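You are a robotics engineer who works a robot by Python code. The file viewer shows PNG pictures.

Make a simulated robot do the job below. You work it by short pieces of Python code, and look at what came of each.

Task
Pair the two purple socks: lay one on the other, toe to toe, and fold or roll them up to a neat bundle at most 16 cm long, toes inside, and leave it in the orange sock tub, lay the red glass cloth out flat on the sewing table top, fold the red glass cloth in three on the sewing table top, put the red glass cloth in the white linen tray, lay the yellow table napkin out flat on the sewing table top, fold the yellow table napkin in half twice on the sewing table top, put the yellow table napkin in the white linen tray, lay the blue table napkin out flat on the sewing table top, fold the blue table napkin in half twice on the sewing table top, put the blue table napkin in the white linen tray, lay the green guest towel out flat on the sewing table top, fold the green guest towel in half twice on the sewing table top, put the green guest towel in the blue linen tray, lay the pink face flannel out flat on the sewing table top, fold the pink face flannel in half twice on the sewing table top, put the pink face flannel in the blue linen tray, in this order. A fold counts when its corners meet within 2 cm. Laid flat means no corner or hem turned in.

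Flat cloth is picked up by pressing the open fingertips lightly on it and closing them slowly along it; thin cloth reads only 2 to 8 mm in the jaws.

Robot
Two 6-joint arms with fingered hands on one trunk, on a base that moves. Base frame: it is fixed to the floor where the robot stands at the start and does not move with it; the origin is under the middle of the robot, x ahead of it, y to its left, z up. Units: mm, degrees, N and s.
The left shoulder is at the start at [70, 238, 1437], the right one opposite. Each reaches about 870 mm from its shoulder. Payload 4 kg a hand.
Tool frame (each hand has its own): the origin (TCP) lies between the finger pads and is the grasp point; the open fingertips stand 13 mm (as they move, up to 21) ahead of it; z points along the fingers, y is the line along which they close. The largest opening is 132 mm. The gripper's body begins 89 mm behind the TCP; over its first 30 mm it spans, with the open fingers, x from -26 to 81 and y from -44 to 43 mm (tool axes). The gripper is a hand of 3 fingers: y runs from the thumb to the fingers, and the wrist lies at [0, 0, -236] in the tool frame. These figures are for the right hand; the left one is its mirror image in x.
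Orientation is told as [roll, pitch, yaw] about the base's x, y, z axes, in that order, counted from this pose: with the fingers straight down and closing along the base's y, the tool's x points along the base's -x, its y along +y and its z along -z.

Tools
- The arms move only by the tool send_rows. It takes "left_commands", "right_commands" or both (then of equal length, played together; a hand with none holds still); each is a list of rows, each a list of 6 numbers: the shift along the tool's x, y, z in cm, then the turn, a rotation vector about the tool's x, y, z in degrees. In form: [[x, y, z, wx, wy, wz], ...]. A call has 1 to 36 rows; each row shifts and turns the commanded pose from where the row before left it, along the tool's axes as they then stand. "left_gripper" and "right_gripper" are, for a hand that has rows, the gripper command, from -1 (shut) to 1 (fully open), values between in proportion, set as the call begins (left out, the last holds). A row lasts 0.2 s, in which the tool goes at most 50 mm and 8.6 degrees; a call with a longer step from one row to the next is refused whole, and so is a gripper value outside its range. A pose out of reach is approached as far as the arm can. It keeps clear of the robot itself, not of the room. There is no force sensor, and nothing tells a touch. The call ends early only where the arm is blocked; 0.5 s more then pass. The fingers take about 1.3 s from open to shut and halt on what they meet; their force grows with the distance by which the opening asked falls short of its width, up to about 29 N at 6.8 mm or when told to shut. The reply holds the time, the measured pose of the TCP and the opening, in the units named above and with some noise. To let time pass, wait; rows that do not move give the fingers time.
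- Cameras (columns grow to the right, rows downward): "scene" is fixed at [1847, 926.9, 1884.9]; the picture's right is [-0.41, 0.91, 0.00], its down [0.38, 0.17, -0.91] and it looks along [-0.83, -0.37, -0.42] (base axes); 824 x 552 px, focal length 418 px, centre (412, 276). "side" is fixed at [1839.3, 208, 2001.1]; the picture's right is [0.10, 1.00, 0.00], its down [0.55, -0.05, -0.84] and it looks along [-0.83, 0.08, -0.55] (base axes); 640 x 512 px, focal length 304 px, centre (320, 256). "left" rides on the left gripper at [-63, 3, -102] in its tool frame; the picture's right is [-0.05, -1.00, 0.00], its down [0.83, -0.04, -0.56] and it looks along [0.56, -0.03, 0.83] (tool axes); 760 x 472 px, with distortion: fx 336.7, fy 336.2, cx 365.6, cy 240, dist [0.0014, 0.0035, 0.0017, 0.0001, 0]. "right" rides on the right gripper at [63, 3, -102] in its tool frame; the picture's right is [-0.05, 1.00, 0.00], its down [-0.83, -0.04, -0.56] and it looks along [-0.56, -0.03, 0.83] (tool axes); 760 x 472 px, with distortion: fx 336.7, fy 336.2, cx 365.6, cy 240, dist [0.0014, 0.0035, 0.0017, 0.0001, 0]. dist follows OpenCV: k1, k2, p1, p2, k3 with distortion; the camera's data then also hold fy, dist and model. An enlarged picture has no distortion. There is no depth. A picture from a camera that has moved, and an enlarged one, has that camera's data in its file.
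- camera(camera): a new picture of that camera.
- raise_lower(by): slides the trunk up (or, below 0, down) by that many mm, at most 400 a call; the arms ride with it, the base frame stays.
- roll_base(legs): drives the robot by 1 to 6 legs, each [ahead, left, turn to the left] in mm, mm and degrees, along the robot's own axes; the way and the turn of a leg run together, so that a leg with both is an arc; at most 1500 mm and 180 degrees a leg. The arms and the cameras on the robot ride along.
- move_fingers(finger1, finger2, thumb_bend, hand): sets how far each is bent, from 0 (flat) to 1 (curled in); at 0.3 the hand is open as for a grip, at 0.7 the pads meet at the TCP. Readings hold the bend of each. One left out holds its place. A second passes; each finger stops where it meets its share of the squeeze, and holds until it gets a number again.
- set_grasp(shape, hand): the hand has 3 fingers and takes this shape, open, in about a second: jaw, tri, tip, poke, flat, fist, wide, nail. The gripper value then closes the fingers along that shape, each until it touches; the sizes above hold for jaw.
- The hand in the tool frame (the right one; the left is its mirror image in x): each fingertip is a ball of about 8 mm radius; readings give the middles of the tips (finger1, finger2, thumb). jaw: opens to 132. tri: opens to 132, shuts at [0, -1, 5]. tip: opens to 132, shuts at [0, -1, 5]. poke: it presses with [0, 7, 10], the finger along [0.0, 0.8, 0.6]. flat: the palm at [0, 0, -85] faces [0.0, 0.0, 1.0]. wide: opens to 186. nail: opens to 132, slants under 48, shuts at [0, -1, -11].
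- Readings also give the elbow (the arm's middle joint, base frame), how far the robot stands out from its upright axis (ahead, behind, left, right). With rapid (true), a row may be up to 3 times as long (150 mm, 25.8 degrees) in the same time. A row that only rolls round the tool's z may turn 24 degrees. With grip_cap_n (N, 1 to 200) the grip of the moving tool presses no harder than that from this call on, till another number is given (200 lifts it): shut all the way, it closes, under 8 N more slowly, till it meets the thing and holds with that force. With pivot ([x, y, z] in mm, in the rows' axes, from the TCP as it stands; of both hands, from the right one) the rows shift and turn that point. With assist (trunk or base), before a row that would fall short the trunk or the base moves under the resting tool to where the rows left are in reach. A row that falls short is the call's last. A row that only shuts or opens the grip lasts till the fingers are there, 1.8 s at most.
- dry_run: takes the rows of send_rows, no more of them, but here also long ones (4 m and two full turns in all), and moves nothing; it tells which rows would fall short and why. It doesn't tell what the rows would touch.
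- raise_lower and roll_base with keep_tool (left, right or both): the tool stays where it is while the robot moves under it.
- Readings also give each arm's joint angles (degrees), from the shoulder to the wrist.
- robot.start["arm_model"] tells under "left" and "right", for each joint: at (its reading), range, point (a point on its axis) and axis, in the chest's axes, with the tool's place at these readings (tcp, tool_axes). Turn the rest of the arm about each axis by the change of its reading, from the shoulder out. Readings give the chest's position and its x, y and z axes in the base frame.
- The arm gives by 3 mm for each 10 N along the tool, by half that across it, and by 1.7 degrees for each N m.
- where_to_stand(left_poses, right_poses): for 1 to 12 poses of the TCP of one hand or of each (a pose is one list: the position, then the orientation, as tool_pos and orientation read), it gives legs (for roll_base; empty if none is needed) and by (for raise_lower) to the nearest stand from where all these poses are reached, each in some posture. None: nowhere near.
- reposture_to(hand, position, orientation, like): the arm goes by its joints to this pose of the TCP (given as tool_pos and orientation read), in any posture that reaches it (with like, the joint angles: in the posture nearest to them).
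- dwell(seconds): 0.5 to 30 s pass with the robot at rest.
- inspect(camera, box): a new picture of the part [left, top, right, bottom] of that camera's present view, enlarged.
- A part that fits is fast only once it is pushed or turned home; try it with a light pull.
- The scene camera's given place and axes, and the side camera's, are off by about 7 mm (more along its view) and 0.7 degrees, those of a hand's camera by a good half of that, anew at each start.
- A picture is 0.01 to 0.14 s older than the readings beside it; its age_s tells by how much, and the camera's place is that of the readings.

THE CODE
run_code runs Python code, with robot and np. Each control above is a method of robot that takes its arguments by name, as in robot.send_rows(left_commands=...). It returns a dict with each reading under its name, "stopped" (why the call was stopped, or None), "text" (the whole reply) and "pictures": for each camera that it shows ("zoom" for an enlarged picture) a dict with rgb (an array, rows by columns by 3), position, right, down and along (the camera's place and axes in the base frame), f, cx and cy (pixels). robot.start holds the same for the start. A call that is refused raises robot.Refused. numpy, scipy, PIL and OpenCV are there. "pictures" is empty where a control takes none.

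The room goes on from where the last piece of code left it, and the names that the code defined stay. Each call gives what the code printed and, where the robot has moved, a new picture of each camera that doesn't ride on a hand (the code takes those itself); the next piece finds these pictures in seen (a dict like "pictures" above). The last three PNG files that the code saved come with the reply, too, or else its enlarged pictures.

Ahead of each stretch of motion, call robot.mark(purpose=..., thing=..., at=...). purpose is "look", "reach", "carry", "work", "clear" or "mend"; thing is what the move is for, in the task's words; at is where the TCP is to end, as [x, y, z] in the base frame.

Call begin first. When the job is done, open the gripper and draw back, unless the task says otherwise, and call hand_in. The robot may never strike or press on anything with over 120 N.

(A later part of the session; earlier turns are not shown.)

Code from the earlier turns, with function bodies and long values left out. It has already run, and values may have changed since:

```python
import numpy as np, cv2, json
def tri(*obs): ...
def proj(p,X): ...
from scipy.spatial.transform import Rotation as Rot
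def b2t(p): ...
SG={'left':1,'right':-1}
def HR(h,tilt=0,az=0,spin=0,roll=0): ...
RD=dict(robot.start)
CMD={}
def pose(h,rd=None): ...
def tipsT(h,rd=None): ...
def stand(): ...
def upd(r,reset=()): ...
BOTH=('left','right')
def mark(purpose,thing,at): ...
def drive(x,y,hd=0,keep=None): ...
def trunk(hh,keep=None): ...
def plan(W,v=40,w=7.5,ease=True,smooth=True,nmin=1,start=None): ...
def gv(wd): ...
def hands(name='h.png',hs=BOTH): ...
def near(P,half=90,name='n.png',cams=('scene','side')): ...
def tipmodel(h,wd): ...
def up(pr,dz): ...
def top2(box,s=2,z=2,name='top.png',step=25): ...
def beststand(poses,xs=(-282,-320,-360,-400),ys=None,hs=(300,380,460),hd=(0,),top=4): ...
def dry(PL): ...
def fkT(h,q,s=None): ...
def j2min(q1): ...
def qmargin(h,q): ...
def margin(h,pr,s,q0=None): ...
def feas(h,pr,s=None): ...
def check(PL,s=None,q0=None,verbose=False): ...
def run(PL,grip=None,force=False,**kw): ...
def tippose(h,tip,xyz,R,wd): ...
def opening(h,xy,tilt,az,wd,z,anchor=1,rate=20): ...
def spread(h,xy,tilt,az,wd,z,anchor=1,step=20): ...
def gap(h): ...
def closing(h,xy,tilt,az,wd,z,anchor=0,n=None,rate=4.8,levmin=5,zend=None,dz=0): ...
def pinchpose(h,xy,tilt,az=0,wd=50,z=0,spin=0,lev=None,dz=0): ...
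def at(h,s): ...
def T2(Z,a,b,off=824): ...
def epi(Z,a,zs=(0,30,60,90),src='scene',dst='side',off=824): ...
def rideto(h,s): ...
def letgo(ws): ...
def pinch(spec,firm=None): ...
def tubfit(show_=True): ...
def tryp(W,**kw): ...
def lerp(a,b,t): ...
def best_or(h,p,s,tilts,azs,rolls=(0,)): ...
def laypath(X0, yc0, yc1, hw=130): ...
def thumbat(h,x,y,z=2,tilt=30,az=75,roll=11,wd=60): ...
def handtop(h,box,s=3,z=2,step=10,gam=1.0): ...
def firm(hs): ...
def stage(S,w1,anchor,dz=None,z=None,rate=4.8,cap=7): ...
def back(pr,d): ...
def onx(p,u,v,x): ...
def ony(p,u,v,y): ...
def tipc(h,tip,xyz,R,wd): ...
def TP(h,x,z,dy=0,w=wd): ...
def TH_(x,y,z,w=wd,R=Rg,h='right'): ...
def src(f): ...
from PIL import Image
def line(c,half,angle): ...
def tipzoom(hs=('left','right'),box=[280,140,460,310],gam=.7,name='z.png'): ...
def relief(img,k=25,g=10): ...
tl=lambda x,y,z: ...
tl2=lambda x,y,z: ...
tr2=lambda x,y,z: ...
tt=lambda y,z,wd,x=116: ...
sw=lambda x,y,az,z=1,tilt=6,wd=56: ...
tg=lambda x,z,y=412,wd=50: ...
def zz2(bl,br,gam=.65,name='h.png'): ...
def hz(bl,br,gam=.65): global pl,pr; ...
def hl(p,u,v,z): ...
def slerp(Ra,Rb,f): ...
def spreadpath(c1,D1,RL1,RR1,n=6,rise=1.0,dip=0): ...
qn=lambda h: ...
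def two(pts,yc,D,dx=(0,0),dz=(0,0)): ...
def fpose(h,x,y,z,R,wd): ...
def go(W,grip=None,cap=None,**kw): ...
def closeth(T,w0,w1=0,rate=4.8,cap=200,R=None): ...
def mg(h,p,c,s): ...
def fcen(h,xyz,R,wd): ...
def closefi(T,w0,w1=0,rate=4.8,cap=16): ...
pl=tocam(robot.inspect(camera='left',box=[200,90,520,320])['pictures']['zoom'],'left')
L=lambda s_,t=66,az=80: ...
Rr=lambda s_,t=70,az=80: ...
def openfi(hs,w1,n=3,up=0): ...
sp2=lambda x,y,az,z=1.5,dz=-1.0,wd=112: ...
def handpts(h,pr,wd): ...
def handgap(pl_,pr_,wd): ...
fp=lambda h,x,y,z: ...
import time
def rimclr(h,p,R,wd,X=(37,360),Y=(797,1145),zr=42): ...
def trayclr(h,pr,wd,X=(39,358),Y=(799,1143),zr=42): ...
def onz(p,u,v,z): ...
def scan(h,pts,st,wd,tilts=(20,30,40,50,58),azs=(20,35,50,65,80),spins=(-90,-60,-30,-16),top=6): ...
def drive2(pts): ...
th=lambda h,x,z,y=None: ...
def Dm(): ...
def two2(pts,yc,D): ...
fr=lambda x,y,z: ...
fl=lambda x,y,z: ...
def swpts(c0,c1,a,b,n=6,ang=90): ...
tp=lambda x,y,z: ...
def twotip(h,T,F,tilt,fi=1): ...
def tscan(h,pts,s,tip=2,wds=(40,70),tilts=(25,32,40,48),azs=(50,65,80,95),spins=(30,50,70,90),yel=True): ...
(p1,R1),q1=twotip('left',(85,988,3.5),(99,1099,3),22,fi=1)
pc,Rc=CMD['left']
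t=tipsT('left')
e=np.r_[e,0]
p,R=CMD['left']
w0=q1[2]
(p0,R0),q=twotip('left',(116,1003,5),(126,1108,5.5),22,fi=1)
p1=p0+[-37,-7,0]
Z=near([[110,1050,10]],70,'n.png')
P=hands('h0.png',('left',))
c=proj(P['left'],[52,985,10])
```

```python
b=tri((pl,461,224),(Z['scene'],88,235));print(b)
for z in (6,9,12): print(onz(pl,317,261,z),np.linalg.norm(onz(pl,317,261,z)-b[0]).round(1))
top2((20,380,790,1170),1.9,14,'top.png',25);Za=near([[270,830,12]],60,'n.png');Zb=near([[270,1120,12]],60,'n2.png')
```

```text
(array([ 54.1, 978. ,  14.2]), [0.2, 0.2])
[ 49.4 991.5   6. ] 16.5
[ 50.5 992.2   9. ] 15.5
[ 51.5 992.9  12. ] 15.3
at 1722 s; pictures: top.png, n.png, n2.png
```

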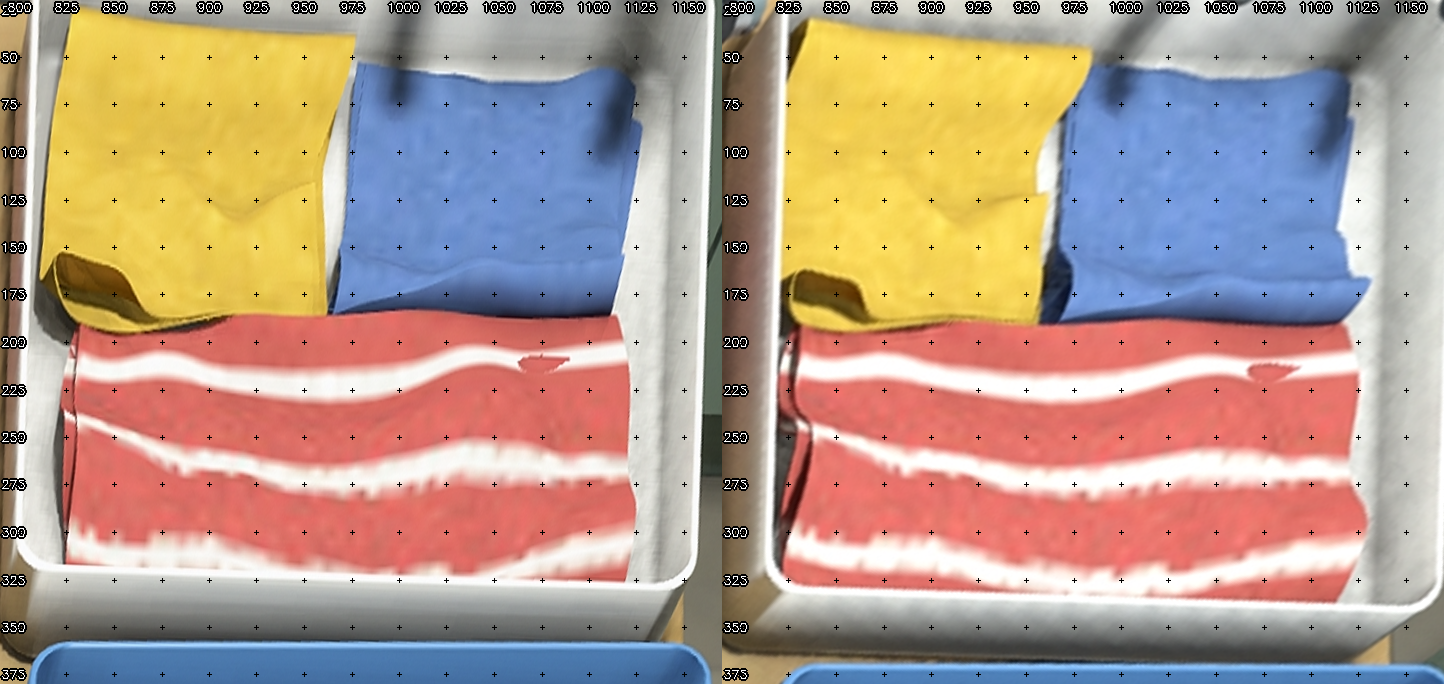

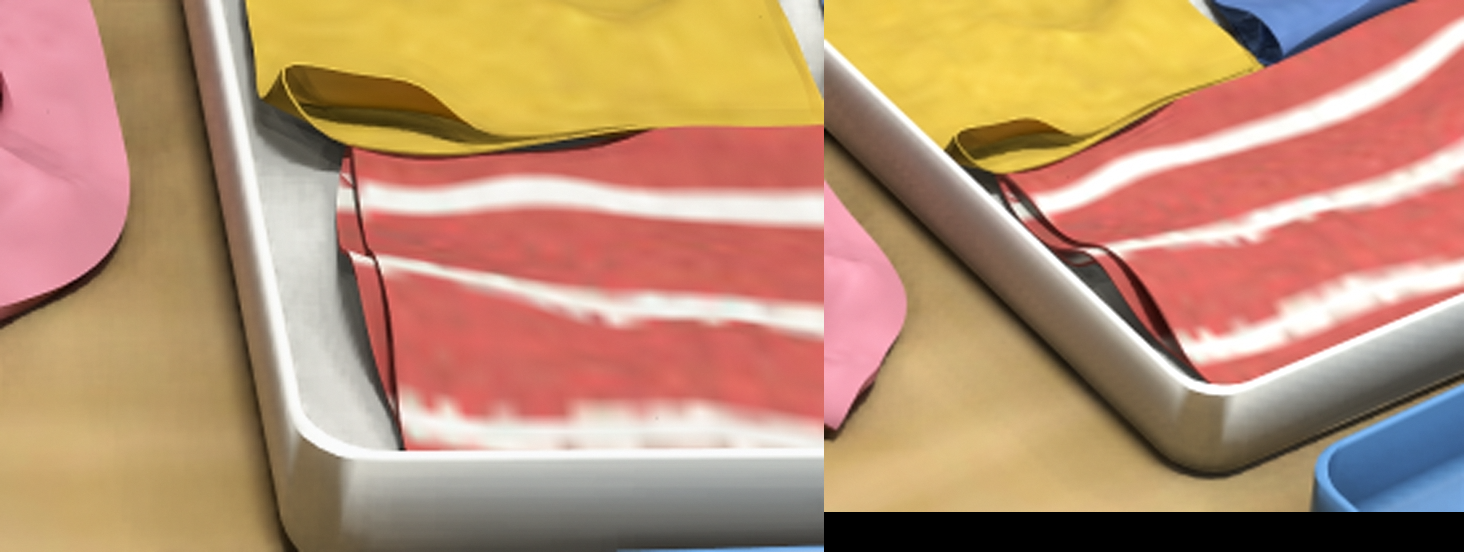

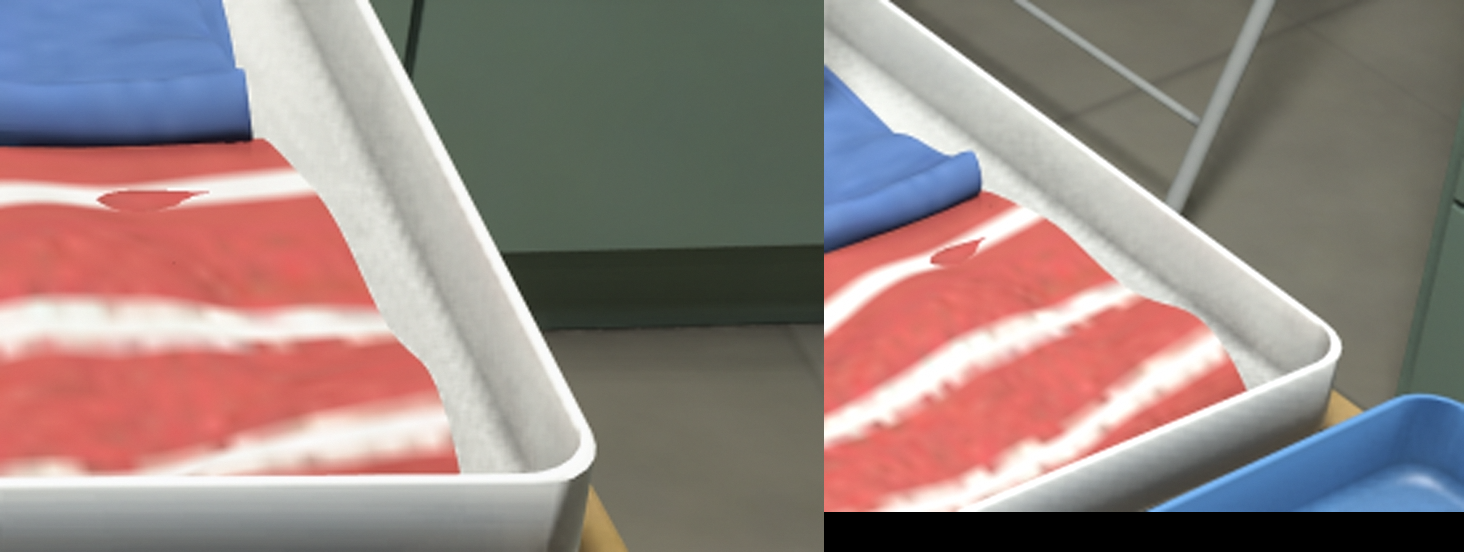

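```python
import inspect;print(inspect.currentframe().f_code.co_filename,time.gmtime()[3:5])
print(RD['stands out'],RD['trunk travel left (down, up)'],b2t(RD['chest position']),b2t(RD['left_elbow']))
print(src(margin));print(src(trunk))
for tr in (403,300,200,120):
    s=(-283,900,0,tr)
    print(tr,[[mg('left',(x,980,z),c,s) for x in (430,480,530,580)] for z,c in ((170,(60,80,0,0)),(65,(55,80,35,0)),(65,(55,80,-35,0)),(170,(60,65,0,0)))])
```

```text
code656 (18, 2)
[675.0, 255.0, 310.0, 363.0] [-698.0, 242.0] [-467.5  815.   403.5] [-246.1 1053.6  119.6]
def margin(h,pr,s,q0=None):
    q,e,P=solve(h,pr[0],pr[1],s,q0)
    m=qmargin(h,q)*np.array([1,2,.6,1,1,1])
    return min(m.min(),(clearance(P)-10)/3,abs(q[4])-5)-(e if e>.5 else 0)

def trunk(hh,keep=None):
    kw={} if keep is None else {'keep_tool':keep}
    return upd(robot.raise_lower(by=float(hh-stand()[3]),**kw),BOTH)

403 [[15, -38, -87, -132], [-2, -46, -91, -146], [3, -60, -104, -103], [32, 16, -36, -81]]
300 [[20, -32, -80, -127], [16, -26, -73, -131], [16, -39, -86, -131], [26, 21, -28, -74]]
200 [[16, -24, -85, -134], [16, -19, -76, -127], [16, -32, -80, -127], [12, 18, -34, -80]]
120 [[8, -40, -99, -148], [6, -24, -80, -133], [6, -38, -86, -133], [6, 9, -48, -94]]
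at 1722 s; pictures: none, as the robot has not moved
```

```python
s=(-300,590,0,403)
for tilt in (35,45,55):
    pr_,q=twotip('left',(412,720,1),(480,722,1),tilt);print(tilt,q.round(),round(float(margin('left',pr_,s,qn('left')))))
(p0,R0),q=twotip('left',(410,722,1),(482,716,1),45);w0=q[2];print(q,margin('left',(p0,R0),s,qn('left')))
(p0,R0),q=twotip('left',(412,716,1),(480,734,1),45);w0=q[2];print(q,margin('left',(p0,R0),s,qn('left')))
mark('reach','green guest towel',p0)
s0=stand();d=np.array([s0[0]-s[0],s0[1]-s[1],0])
pc,Rc=CMD['left'];RRw=HR('right',58,80,0,0)
go({'left':[(pc+[40,-10,55],slerp(Rc,R0,.4)),(p0+d+[-30,10,115],R0)],'right':[(CMD['right'][0]+[0,-20,10],CMD['right'][1]),(np.array([250,400,170])+d,RRw)]},grip={'left':w0,'right':30},v=32)
assert min(tipsT(h)[:,2].min() for h in BOTH)>100
drive(*s[:3])
for h in BOTH: CMD[h]=pose(h)
go({'left':[(p0+[0,0,45],R0)]},v=22)
P=hands('h.png');Z=near([[440,725,15]],45,'n.png');print(tipsT('left').round())
```

```text
35 [87. 11. 50.] -66
45 [87. 11. 50.] -73
55 [87. 11. 50.] -78
[93.6 10.4 54.2] -88.15223158600796
[74.  10.6 52.3] -40.16465847536285
left rows 5 ikerr 17.4 clear 178 maxdq 17 min|q5| 77 margins [100.  26.   2. 117.  27. 163.] q [ 63.   6.  22.  47. -79.  -6.]
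left hand would fall short: row 4, 5 (row 4: the arm is stretched; short by 17.0 mm and 0.0 degrees; the last pose is in reach with the trunk moved by -100.0 mm; with assist the robot looks for a place from which the rows are in reach)
left fingertips at the l
Traceback (most recent call last):
  File "code657", line 13, in <module>
    go({'left':[(p0+[0,0,45],R0)]},v=22)
    ~~^^^^^^^^^^^^^^^^^^^^^^^^^^^^^^^^^^
  File "code504", line 2, in go
    g,PL=tryp(W,**kw);assert g,'not reachable'
                             ^
AssertionError: not reachable
at 1728 s; pictures: scene, side
```

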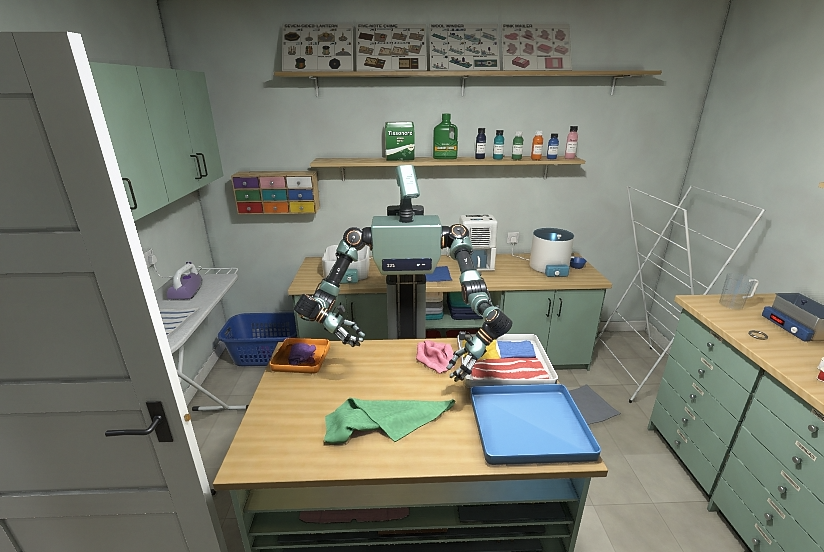

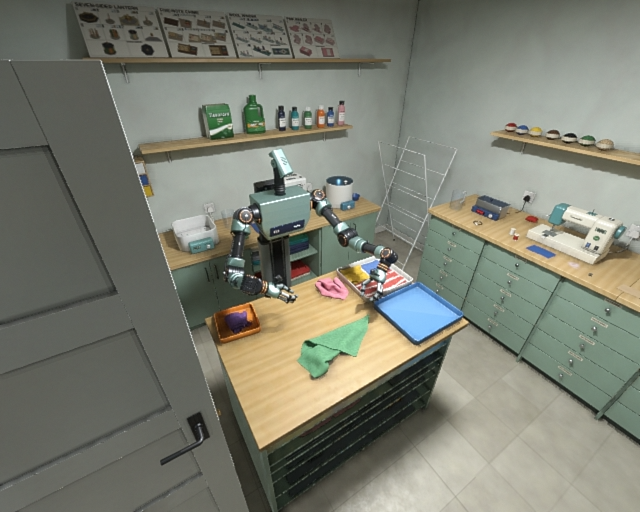

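```python
P=hands('h.png',('left',));c=proj(P['left'],[440,725,12]);print(c,stand());hz((int(c[0])-110,int(c[1])-70,int(c[0])+110,int(c[1])+70),(200,60,520,260))
def pin2(h,c,ang,dist,tilt,z=1,dz=0):
    u=np.array([np.cos(np.radians(ang)),SG[h]*np.sin(np.radians(ang))]);c=np.array(c,float)
    return twotip(h,np.r_[c-u*dist/2,z],np.r_[c+u*dist/2,z+dz],tilt)
for ang in (25,35,45):
  for tilt in (35,45,55):
    pr_,q=pin2('left',(443,722),ang,70,tilt);pc_,qc=pin2('left',(443,722),ang+8,28,tilt)
    print(ang,tilt,q.round(),qc.round(),[round(float(margin('left',x,stand(),qn('left')))) for x in (pr_,pc_)])
```

```text
[353.5 262.8] (np.float64(-295.78574644196135), np.float64(586.5480732231347), -0.28999999999999915, np.float64(402.5999999999999))
25 35 [64. 11. 52.] [53. 28.  8.] [-1, 17]
25 45 [64. 11. 52.] [54. 27.  8.] [3, 20]
25 55 [64. 10. 52.] [55. 27.  8.] [-6, 20]
35 35 [54. 11. 52.] [43. 28.  8.] [16, 23]
35 45 [54. 11. 52.] [44. 27.  8.] [20, 27]
35 55 [54. 10. 52.] [45. 27.  8.] [20, 28]
45 35 [44. 11. 52.] [33. 28.  8.] [23, 27]
45 45 [44. 11. 52.] [34. 27.  8.] [27, 28]
45 55 [44. 10. 52.] [35. 27.  8.] [28, 27]
at 1728 s; pictures: h.png
```

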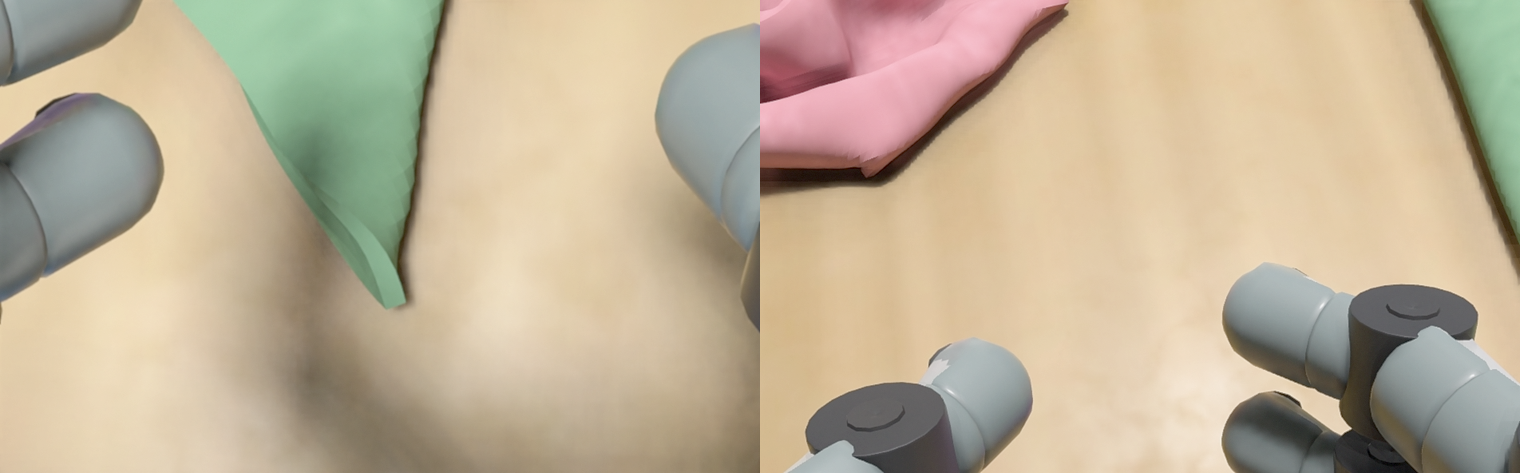

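```python
import time, inspect
print(inspect.currentframe().f_code.co_filename)
print(stand())
for h in BOTH:
    p,R=pose(h); print(h,np.round(p,1),gap(h),np.round(tipsT(h),1))
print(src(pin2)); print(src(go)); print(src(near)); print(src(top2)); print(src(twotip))
top2((0,738,200,900),1.2,0,'top.png',50)
```

```text
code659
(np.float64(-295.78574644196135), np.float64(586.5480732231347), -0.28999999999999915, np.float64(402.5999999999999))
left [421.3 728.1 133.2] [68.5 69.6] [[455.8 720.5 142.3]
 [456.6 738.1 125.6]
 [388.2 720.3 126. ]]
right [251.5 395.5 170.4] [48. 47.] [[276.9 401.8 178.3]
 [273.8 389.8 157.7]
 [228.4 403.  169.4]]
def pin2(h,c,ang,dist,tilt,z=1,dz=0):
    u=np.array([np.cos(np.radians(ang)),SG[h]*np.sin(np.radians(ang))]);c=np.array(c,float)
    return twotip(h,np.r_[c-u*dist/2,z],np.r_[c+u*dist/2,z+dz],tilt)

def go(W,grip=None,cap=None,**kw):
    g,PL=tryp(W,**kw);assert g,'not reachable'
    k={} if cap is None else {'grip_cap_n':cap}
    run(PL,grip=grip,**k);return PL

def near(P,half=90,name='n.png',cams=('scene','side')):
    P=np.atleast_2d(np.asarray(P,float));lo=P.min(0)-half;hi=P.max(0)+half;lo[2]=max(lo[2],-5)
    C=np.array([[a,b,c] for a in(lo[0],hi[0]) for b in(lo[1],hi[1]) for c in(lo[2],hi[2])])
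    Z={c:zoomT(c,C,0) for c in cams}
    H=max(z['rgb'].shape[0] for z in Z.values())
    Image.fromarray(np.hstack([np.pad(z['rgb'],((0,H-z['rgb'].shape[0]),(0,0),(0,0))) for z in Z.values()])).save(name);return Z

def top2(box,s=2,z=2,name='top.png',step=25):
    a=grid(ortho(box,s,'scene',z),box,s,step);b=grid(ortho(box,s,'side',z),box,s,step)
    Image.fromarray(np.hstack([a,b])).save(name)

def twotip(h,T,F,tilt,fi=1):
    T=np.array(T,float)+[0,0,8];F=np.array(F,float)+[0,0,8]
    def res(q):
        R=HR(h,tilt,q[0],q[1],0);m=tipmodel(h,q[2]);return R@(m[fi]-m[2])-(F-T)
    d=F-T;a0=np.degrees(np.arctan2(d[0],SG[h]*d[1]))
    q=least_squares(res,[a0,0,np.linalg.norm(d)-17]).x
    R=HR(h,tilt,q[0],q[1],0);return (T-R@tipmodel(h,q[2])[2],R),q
at 1728 s; pictures: top.png
```

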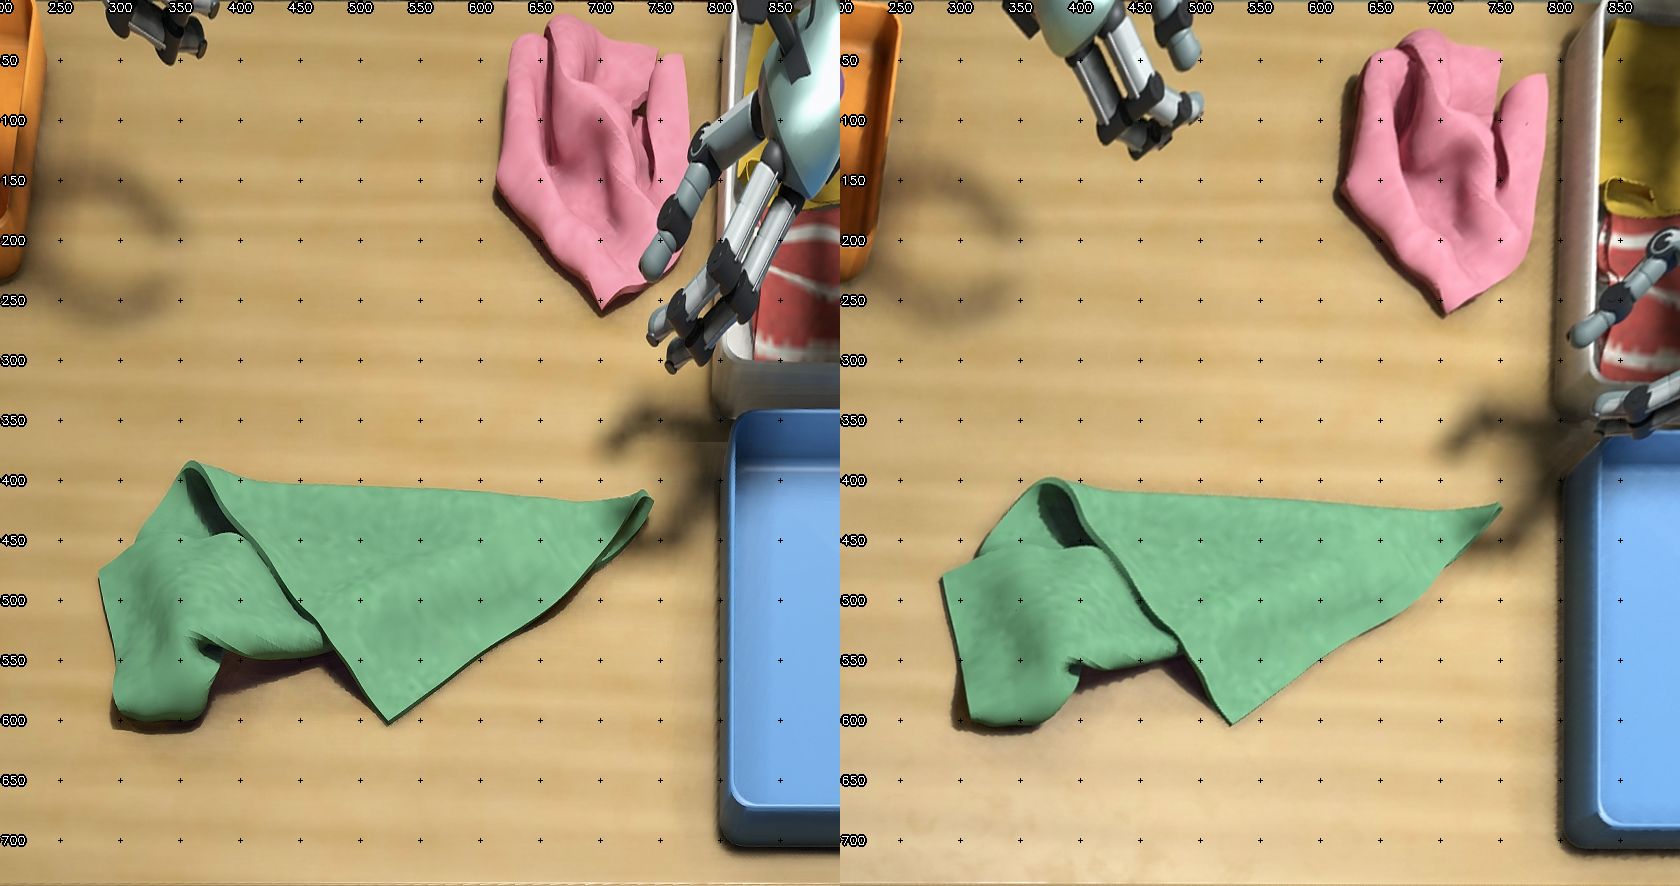

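```python
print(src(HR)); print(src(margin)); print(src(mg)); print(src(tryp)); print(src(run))
st=stand()
for tilt in (45,55,62,68):
    for ang in (90,80,70,60):
        (p,R),q=pin2('right',(575,526),ang,80,tilt)
        print(tilt,ang,np.round(p),np.round(q),[np.round(margin('right',(p,R),(bx,st[1],st[2],tz),qn('right')),1) for bx,tz in ((st[0],st[3]),(-283,st[3]),(-283,st[3]-100),(-283,st[3]-200))])
Z=near([(603,523,3),(425,745,20)],60,'n.png')
```

```text
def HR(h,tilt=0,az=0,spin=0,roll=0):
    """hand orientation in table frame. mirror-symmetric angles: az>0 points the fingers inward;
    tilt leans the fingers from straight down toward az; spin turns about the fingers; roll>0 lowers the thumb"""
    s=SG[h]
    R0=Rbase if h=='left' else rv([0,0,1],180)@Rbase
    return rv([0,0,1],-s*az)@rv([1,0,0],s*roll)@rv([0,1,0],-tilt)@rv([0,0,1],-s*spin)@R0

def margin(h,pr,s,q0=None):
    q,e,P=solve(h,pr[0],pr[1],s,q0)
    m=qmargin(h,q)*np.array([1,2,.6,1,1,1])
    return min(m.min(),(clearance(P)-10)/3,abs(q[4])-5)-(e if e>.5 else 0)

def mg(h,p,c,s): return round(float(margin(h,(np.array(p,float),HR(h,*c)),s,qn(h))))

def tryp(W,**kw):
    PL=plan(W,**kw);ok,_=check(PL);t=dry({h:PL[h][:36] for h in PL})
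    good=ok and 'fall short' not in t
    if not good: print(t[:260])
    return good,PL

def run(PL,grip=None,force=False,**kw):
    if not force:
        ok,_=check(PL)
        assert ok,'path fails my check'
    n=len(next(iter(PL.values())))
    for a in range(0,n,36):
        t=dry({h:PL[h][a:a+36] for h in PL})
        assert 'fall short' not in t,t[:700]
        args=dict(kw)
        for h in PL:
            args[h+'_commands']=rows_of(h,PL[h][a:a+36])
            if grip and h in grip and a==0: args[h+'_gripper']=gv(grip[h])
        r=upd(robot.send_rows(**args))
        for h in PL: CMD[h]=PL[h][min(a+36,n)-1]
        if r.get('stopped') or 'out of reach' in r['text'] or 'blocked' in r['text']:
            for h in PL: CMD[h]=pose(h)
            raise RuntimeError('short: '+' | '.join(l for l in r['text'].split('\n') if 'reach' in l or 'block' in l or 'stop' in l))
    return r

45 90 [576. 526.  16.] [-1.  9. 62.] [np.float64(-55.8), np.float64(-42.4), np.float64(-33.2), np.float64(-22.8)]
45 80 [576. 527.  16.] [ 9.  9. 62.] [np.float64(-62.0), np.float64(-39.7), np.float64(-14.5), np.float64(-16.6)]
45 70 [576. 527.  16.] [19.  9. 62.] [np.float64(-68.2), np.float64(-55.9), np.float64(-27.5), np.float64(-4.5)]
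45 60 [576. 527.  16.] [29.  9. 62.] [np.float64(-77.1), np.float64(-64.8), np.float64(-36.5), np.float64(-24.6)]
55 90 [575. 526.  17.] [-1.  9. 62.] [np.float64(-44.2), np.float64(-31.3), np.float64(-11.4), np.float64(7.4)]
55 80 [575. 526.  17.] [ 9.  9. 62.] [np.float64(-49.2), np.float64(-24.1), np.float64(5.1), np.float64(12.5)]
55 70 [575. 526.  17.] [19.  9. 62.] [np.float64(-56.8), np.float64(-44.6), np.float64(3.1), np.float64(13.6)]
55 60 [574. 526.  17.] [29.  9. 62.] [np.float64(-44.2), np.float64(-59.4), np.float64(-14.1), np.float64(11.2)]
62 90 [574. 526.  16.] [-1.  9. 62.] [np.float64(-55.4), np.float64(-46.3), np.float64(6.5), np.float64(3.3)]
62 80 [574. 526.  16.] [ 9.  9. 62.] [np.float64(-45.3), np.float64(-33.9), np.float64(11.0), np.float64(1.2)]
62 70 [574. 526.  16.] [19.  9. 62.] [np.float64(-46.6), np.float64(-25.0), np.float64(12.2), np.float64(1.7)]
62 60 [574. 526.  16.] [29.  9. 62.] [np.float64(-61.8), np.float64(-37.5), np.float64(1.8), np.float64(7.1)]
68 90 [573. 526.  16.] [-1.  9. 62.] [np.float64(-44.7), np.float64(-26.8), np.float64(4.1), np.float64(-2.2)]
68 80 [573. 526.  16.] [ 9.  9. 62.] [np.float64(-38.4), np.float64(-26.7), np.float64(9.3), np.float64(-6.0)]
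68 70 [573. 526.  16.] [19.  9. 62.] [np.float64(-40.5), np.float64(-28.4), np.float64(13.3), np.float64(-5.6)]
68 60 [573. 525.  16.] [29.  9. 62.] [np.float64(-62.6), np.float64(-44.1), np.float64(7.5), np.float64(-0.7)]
at 1728 s; pictures: n.png
```

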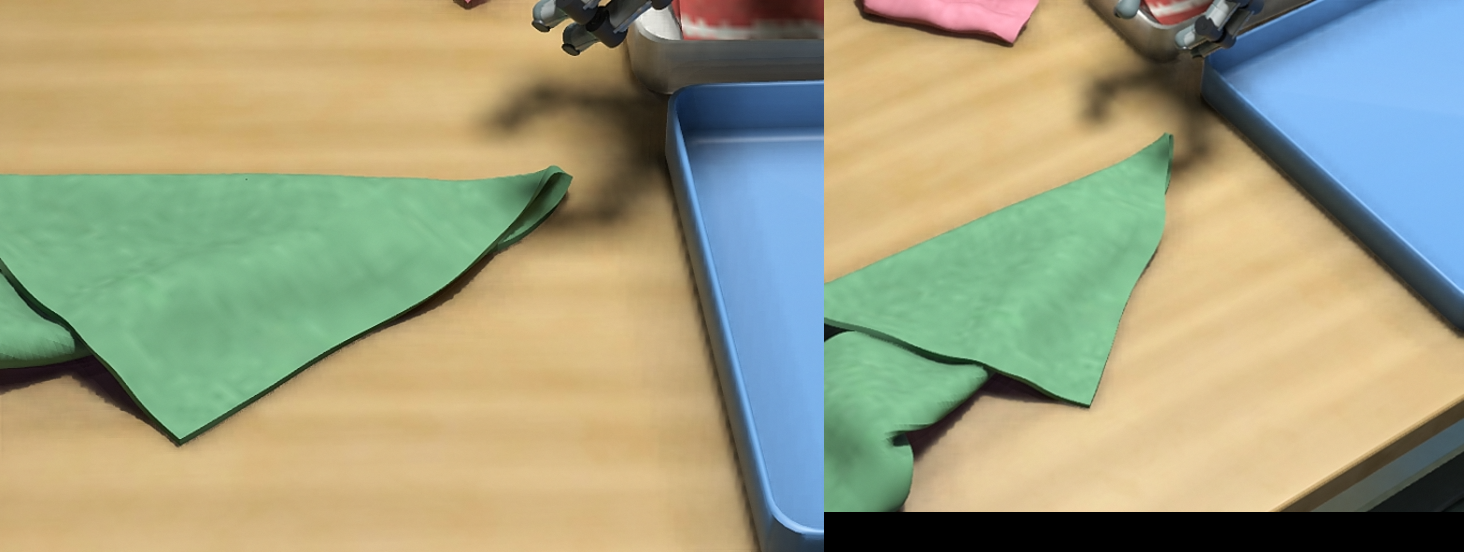

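```python
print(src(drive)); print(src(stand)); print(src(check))
r=robot.camera(camera='scene'); Image.fromarray(r['pictures']['scene']['rgb']).resize((1236,828)).save('s.png')
print(r['text'][:1500])
for by in (560,590,620):
  for tz in (400,320,290,260):
    s=(-283,by,0,tz)
    o=[]
    for tilt,ang in ((58,72),(60,78),(62,75)):
        (p,R),q=pin2('right',(578,525),ang,80,tilt); o.append(round(float(margin('right',(p,R),s,qn('right')))))
    for tilt,ang in ((45,34),(52,34),(58,30)):
        (p,R),q=pin2('left',(438,726),ang,70,tilt); o.append(round(float(margin('left',(p,R),s,qn('left')))))
    print(by,tz,o)
```

```text
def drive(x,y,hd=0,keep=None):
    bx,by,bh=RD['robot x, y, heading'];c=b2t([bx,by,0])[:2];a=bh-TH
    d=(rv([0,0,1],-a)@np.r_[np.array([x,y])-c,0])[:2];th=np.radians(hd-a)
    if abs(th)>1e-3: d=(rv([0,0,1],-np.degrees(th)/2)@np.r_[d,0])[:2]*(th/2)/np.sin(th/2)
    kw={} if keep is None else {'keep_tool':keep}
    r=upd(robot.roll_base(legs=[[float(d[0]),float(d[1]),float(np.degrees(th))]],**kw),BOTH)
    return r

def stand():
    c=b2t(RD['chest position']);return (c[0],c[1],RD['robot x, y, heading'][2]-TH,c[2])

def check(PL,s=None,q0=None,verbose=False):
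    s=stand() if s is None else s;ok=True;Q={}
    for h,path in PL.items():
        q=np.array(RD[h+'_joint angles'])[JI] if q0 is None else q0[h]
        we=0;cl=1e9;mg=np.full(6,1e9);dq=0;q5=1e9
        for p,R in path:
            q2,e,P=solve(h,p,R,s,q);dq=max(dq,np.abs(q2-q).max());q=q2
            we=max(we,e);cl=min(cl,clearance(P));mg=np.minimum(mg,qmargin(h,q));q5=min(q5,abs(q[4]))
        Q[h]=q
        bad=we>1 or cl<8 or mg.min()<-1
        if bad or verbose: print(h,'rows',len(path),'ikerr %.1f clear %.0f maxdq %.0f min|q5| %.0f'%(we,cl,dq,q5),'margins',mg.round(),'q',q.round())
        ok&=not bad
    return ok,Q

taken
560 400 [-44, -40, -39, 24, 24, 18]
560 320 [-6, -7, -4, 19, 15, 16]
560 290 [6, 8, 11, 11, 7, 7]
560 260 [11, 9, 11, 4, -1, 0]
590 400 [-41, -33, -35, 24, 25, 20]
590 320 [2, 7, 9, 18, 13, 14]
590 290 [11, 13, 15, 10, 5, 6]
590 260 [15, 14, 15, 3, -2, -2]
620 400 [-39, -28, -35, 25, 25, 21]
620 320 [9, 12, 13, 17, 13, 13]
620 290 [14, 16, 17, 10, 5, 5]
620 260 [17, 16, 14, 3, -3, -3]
at 1728 s; pictures: s.png
```

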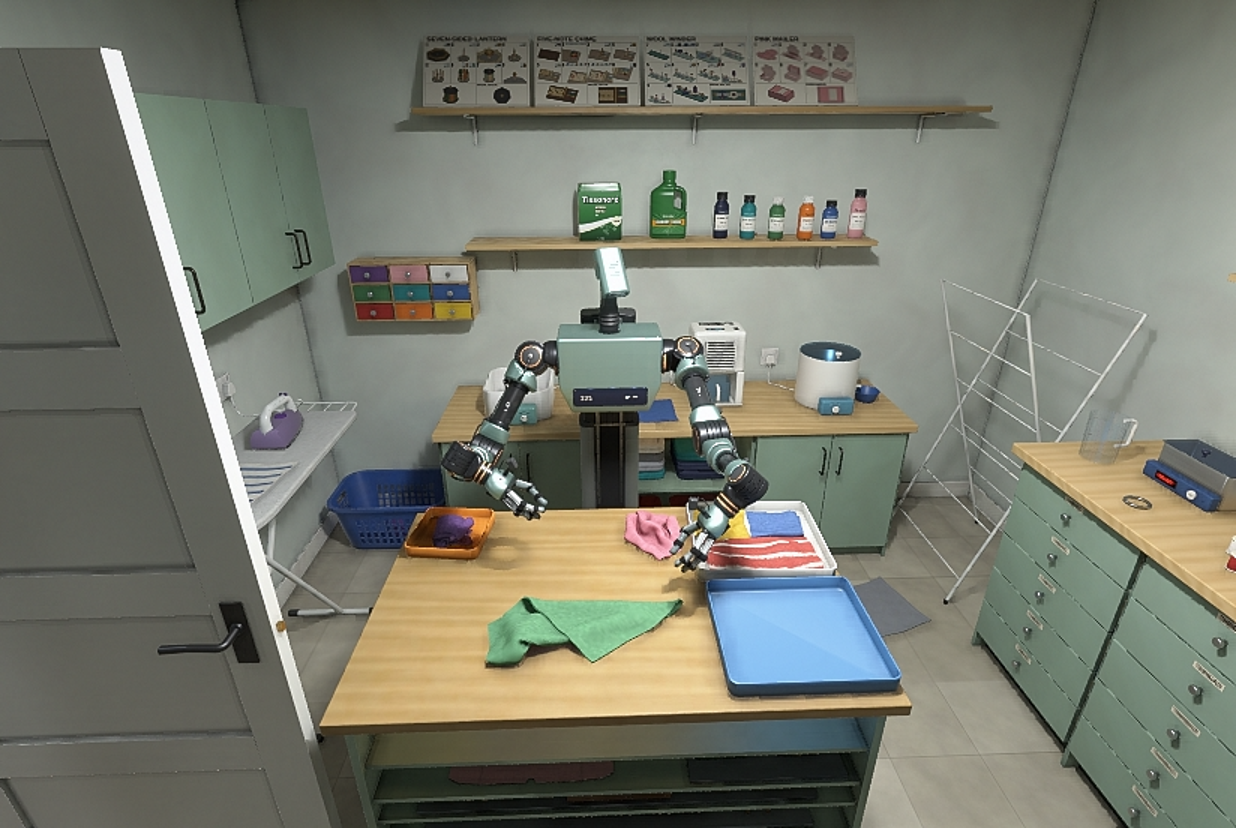

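```python
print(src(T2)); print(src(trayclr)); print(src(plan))
Z=near([(603,523,3),(425,745,20)],60,'n.png')
print(Z['scene']['rgb'].shape,Z['side']['rgb'].shape)
print('A',T2(Z,(179,441),(1090,405)))
print('T',T2(Z,(570,177),(1171,134)))
for nm,uv in (('eA1',(120,377)),('eA2',(260,390)),('n1',(480,180)),('n2',(520,176)),('f1',(497,248)),('f2',(540,218))):
    print(nm,np.round(onz(Z['scene'],uv[0],uv[1],6)))
(p,R),q=pin2('left',(440,724),34,72,45)
print(p,q,trayclr('left',(p,R),q[2]),trayclr('left',(p,R),q[2],(393,710),(799,1145)))
```

```text
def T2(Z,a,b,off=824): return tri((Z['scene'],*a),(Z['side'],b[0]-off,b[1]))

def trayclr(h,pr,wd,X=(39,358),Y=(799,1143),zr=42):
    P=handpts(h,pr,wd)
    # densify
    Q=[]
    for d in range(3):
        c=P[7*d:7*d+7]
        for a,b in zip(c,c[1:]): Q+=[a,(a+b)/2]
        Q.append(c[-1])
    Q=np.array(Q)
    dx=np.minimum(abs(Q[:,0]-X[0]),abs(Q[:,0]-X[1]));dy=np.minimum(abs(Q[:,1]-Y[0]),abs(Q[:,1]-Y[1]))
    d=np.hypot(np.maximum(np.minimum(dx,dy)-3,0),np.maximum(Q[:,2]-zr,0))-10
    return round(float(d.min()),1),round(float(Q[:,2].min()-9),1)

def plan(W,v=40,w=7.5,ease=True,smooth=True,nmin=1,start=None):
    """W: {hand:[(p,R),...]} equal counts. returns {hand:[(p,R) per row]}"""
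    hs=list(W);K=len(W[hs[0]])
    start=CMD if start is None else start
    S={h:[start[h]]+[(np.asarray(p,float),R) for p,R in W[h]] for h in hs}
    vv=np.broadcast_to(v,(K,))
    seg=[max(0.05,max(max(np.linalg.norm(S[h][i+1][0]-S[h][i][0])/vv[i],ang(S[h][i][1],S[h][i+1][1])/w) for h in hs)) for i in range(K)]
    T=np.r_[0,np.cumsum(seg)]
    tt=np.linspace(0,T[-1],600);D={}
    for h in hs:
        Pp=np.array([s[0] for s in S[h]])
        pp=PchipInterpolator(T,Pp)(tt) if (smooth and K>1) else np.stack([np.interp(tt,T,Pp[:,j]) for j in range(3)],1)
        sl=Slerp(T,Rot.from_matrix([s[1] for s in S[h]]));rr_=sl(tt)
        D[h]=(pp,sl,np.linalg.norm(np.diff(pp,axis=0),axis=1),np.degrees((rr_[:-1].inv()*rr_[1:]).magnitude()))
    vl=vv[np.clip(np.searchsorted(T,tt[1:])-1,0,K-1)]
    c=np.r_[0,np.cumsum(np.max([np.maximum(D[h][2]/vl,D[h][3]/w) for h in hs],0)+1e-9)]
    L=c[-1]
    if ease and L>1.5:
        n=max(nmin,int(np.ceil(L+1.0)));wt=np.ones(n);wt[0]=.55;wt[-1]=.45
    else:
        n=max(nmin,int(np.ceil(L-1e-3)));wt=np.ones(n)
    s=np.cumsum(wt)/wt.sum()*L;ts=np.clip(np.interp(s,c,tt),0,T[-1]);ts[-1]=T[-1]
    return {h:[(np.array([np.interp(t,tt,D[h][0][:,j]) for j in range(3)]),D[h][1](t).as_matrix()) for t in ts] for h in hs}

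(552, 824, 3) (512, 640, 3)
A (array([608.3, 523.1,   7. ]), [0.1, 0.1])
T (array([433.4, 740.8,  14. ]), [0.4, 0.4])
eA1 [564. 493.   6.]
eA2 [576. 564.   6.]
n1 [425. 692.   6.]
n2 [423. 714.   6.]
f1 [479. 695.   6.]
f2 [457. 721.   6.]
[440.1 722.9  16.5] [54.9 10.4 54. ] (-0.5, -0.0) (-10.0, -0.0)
at 1728 s; pictures: n.png
```

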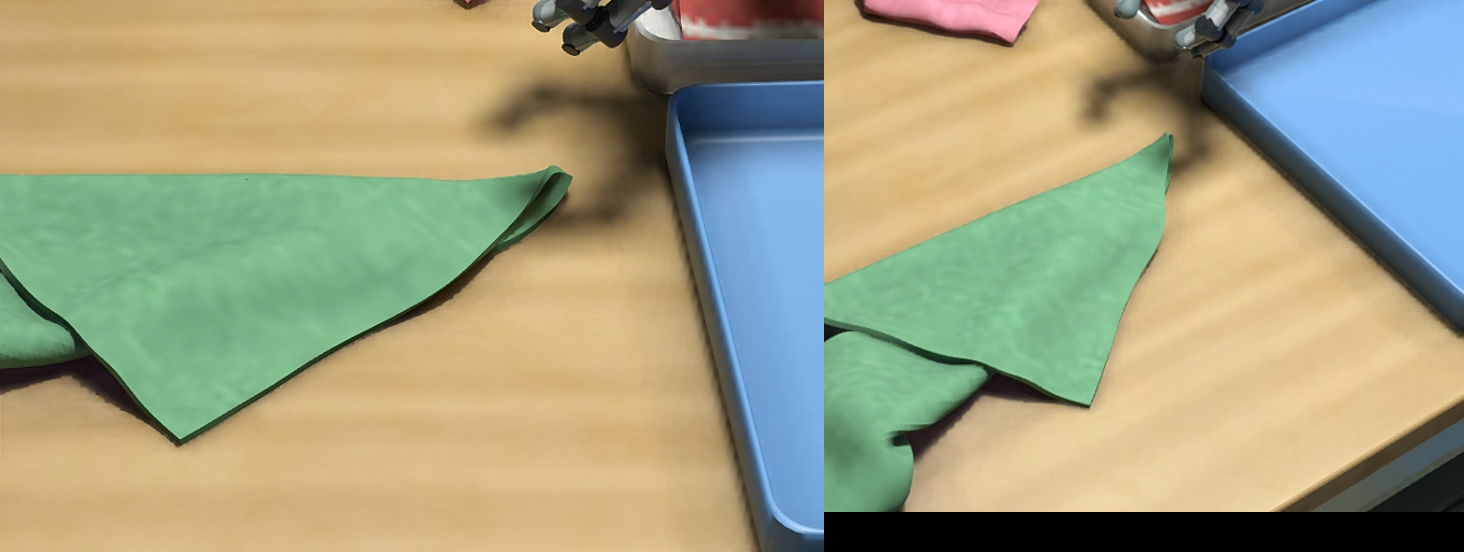

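```python
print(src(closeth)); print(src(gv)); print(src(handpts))
def rimclr(h,pr,wd,X=(393,710),Y=(799,1145),zr=42):
    P=handpts(h,pr,wd);Q=[]
    for d in range(3):
        c=P[7*d:7*d+7]
        for a,b in zip(c,c[1:]): Q+=[a,(a+b)/2]
        Q.append(c[-1])
    Q=np.array(Q)
    ox=np.maximum(X[0]-Q[:,0],Q[:,0]-X[1]);oy=np.maximum(Y[0]-Q[:,1],Q[:,1]-Y[1])
    dd=np.where((ox<0)&(oy<0),-np.maximum(ox,oy),np.hypot(np.maximum(ox,0),np.maximum(oy,0)))
    d=np.hypot(np.maximum(dd-3,0),np.maximum(Q[:,2]-zr,0))-10
    return round(float(d.min()),1),round(float(Q[:,2].min()-9),1)
s=(-284,612,0,305)
for d,da in ((70,0),(54,2),(40,5),(28,8)):
    (p,R),q=pin2('left',(443,719),30+da,d,45)
    print('L',d,np.round(p),np.round(q),rimclr('left',(p,R),q[2]),rimclr('left',(p,R),q[2],(39,358),(799,1143)),round(margin('left',(p,R),s,qn('left'))))
    (p,R),q=pin2('right',(566,532),86,min(d,64),58,z=3)
    print('R',d,np.round(p),np.round(q),rimclr('right',(p,R),q[2])[1],round(margin('right',(p,R),s,qn('right'))))
    (p,R),q=pin2('right',(566,532),86,min(d,64),50,z=3)
    print('R50',d,np.round(p),np.round(q),rimclr('right',(p,R),q[2])[1],round(margin('right',(p,R),s,qn('right'))))
```

```text
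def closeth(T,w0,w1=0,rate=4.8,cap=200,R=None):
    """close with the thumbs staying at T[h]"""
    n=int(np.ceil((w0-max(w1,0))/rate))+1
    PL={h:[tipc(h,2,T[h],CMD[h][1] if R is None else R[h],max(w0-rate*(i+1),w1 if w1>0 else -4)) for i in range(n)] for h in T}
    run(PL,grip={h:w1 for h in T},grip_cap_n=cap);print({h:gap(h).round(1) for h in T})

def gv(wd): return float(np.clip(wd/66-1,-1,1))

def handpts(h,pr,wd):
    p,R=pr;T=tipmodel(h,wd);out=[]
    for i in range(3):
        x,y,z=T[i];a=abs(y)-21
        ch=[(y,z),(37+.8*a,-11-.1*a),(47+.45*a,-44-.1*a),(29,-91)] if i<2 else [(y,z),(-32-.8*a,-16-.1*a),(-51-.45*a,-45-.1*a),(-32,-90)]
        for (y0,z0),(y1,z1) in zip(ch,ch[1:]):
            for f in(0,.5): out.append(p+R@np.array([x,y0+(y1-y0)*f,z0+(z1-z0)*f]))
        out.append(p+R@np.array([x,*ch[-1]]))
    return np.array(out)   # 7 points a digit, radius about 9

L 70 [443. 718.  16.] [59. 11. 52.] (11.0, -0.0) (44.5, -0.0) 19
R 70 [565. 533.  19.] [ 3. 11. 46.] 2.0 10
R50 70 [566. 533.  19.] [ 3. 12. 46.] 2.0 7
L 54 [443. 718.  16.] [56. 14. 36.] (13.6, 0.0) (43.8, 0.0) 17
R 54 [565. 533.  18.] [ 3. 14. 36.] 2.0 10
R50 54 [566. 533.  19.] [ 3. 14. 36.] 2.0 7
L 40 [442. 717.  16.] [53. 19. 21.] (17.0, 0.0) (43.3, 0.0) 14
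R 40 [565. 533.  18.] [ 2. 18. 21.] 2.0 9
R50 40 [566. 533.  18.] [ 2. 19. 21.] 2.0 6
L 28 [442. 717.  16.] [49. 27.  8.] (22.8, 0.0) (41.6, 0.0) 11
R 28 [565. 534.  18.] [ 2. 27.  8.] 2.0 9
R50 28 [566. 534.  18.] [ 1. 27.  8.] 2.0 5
at 1728 s; pictures: none, as the robot has not moved
```

```python
mark('reach','green guest towel',[566,532,18])
drive(-285,612,0)
upd(robot.raise_lower(by=-100,keep_tool='both'),BOTH)
for h in BOTH: CMD[h]=pose(h)
print(np.round(stand(),1),{h:np.round(CMD[h][0]) for h in BOTH})
def pinT(d,da=0): return pin2('left',(443,719),30+da,d,45,z=3.5,dz=-2)
def pinA(d): return pin2('right',(566,532),83,d,58,z=5,dz=-2.5)
(pl_,Rl_),ql=pinT(70);(pr_,Rr_),qr=pinA(64)
W={'left':[(pl_+[-6,6,90],slerp(CMD['left'][1],Rl_,.7)),(pl_+[-3,3,50],Rl_),(pl_+[0,0,26],Rl_)],
   'right':[((pr_+CMD['right'][0])/2+[0,0,40],slerp(CMD['right'][1],Rr_,.6)),(pr_+[-22,-4,58],Rr_),(pr_+[0,0,22],Rr_)]}
go(W,grip={'left':ql[2],'right':qr[2]},v=[40,35,18])
for h in BOTH: print(h,np.round(tipsT(h),1))
Z=near([(603,523,3),(425,745,20)],60,'n.png'); hands('h.png',BOTH)
```

```text
[-280.3  610.     0.   304.6] {'left': array([437., 754., 133.]), 'right': array([267., 421., 172.])}
Traceback (most recent call last):
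  File "code504", line 2, in go
    g,PL=tryp(W,**kw);assert g,'not reachable'
         ~~~~^^^^^^^^
  File "code130", line 2, in tryp
    PL=plan(W,**kw);ok,_=check(PL);t=dry({h:PL[h][:36] for h in PL})
  File "code15", line 15, in plan
    seg=[max(0.05,max(max(np.linalg.norm(S[h][i+1][0]-S[h][i][0])/vv[i],ang(S[h][i][1],S[h][i+1][1])/w) for h in hs)) for i in range(K)]
                  ~~~^^^^^^^^^^^^^^^^^^^^^^^^^^^^^^^^^^^^^^^^^^^^^^^^^^^^^^^^^^^^^^^^^^^^^^^^^^^^^^^^^^^^^^^^^^^^^^^
  File "code15", line 15, in <genexpr>
    seg=[max(0.05,max(max(np.linalg.norm(S[h][i+1][0]-S[h][i][0])/vv[i],ang(S[h][i][1],S[h][i+1][1])/w) for h in hs)) for i in range(K)]
                                                                        ~~~^^^^^^^^^^^^^^^^^^^^^^^^^
TypeError: 'int' object is not callable
at 1731 s; pictures: scene, side
```

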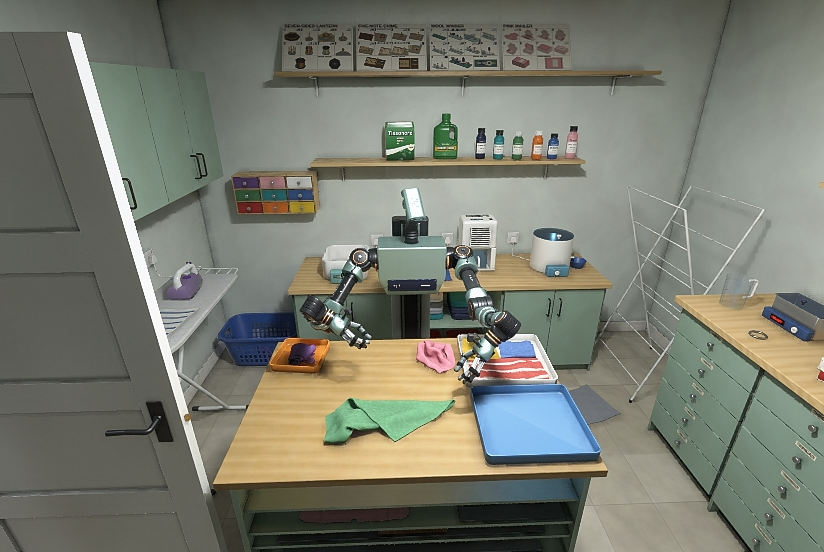

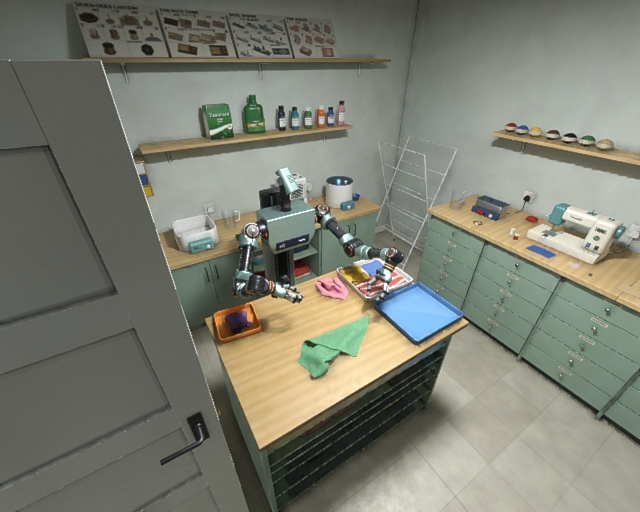

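```python
def ang(A,B): return float(np.degrees(Rot.from_matrix(np.asarray(A).T@np.asarray(B)).magnitude()))
go(W,grip={'left':ql[2],'right':qr[2]},v=[40,35,18])
for h in BOTH: print(h,np.round(tipsT(h),1))
Z=near([(603,523,3),(425,745,20)],60,'n.png'); hands('h.png',BOTH)
```

```text
left [[478.4 720.1  51. ]
 [474.1 737.   34.3]
 [413.  701.5  36.7]]
right [[582.2 505.7  53.1]
 [569.6 500.9  34. ]
 [562.2 564.7  35.6]]
at 1735 s; pictures: scene, side, n.png, h.png
```

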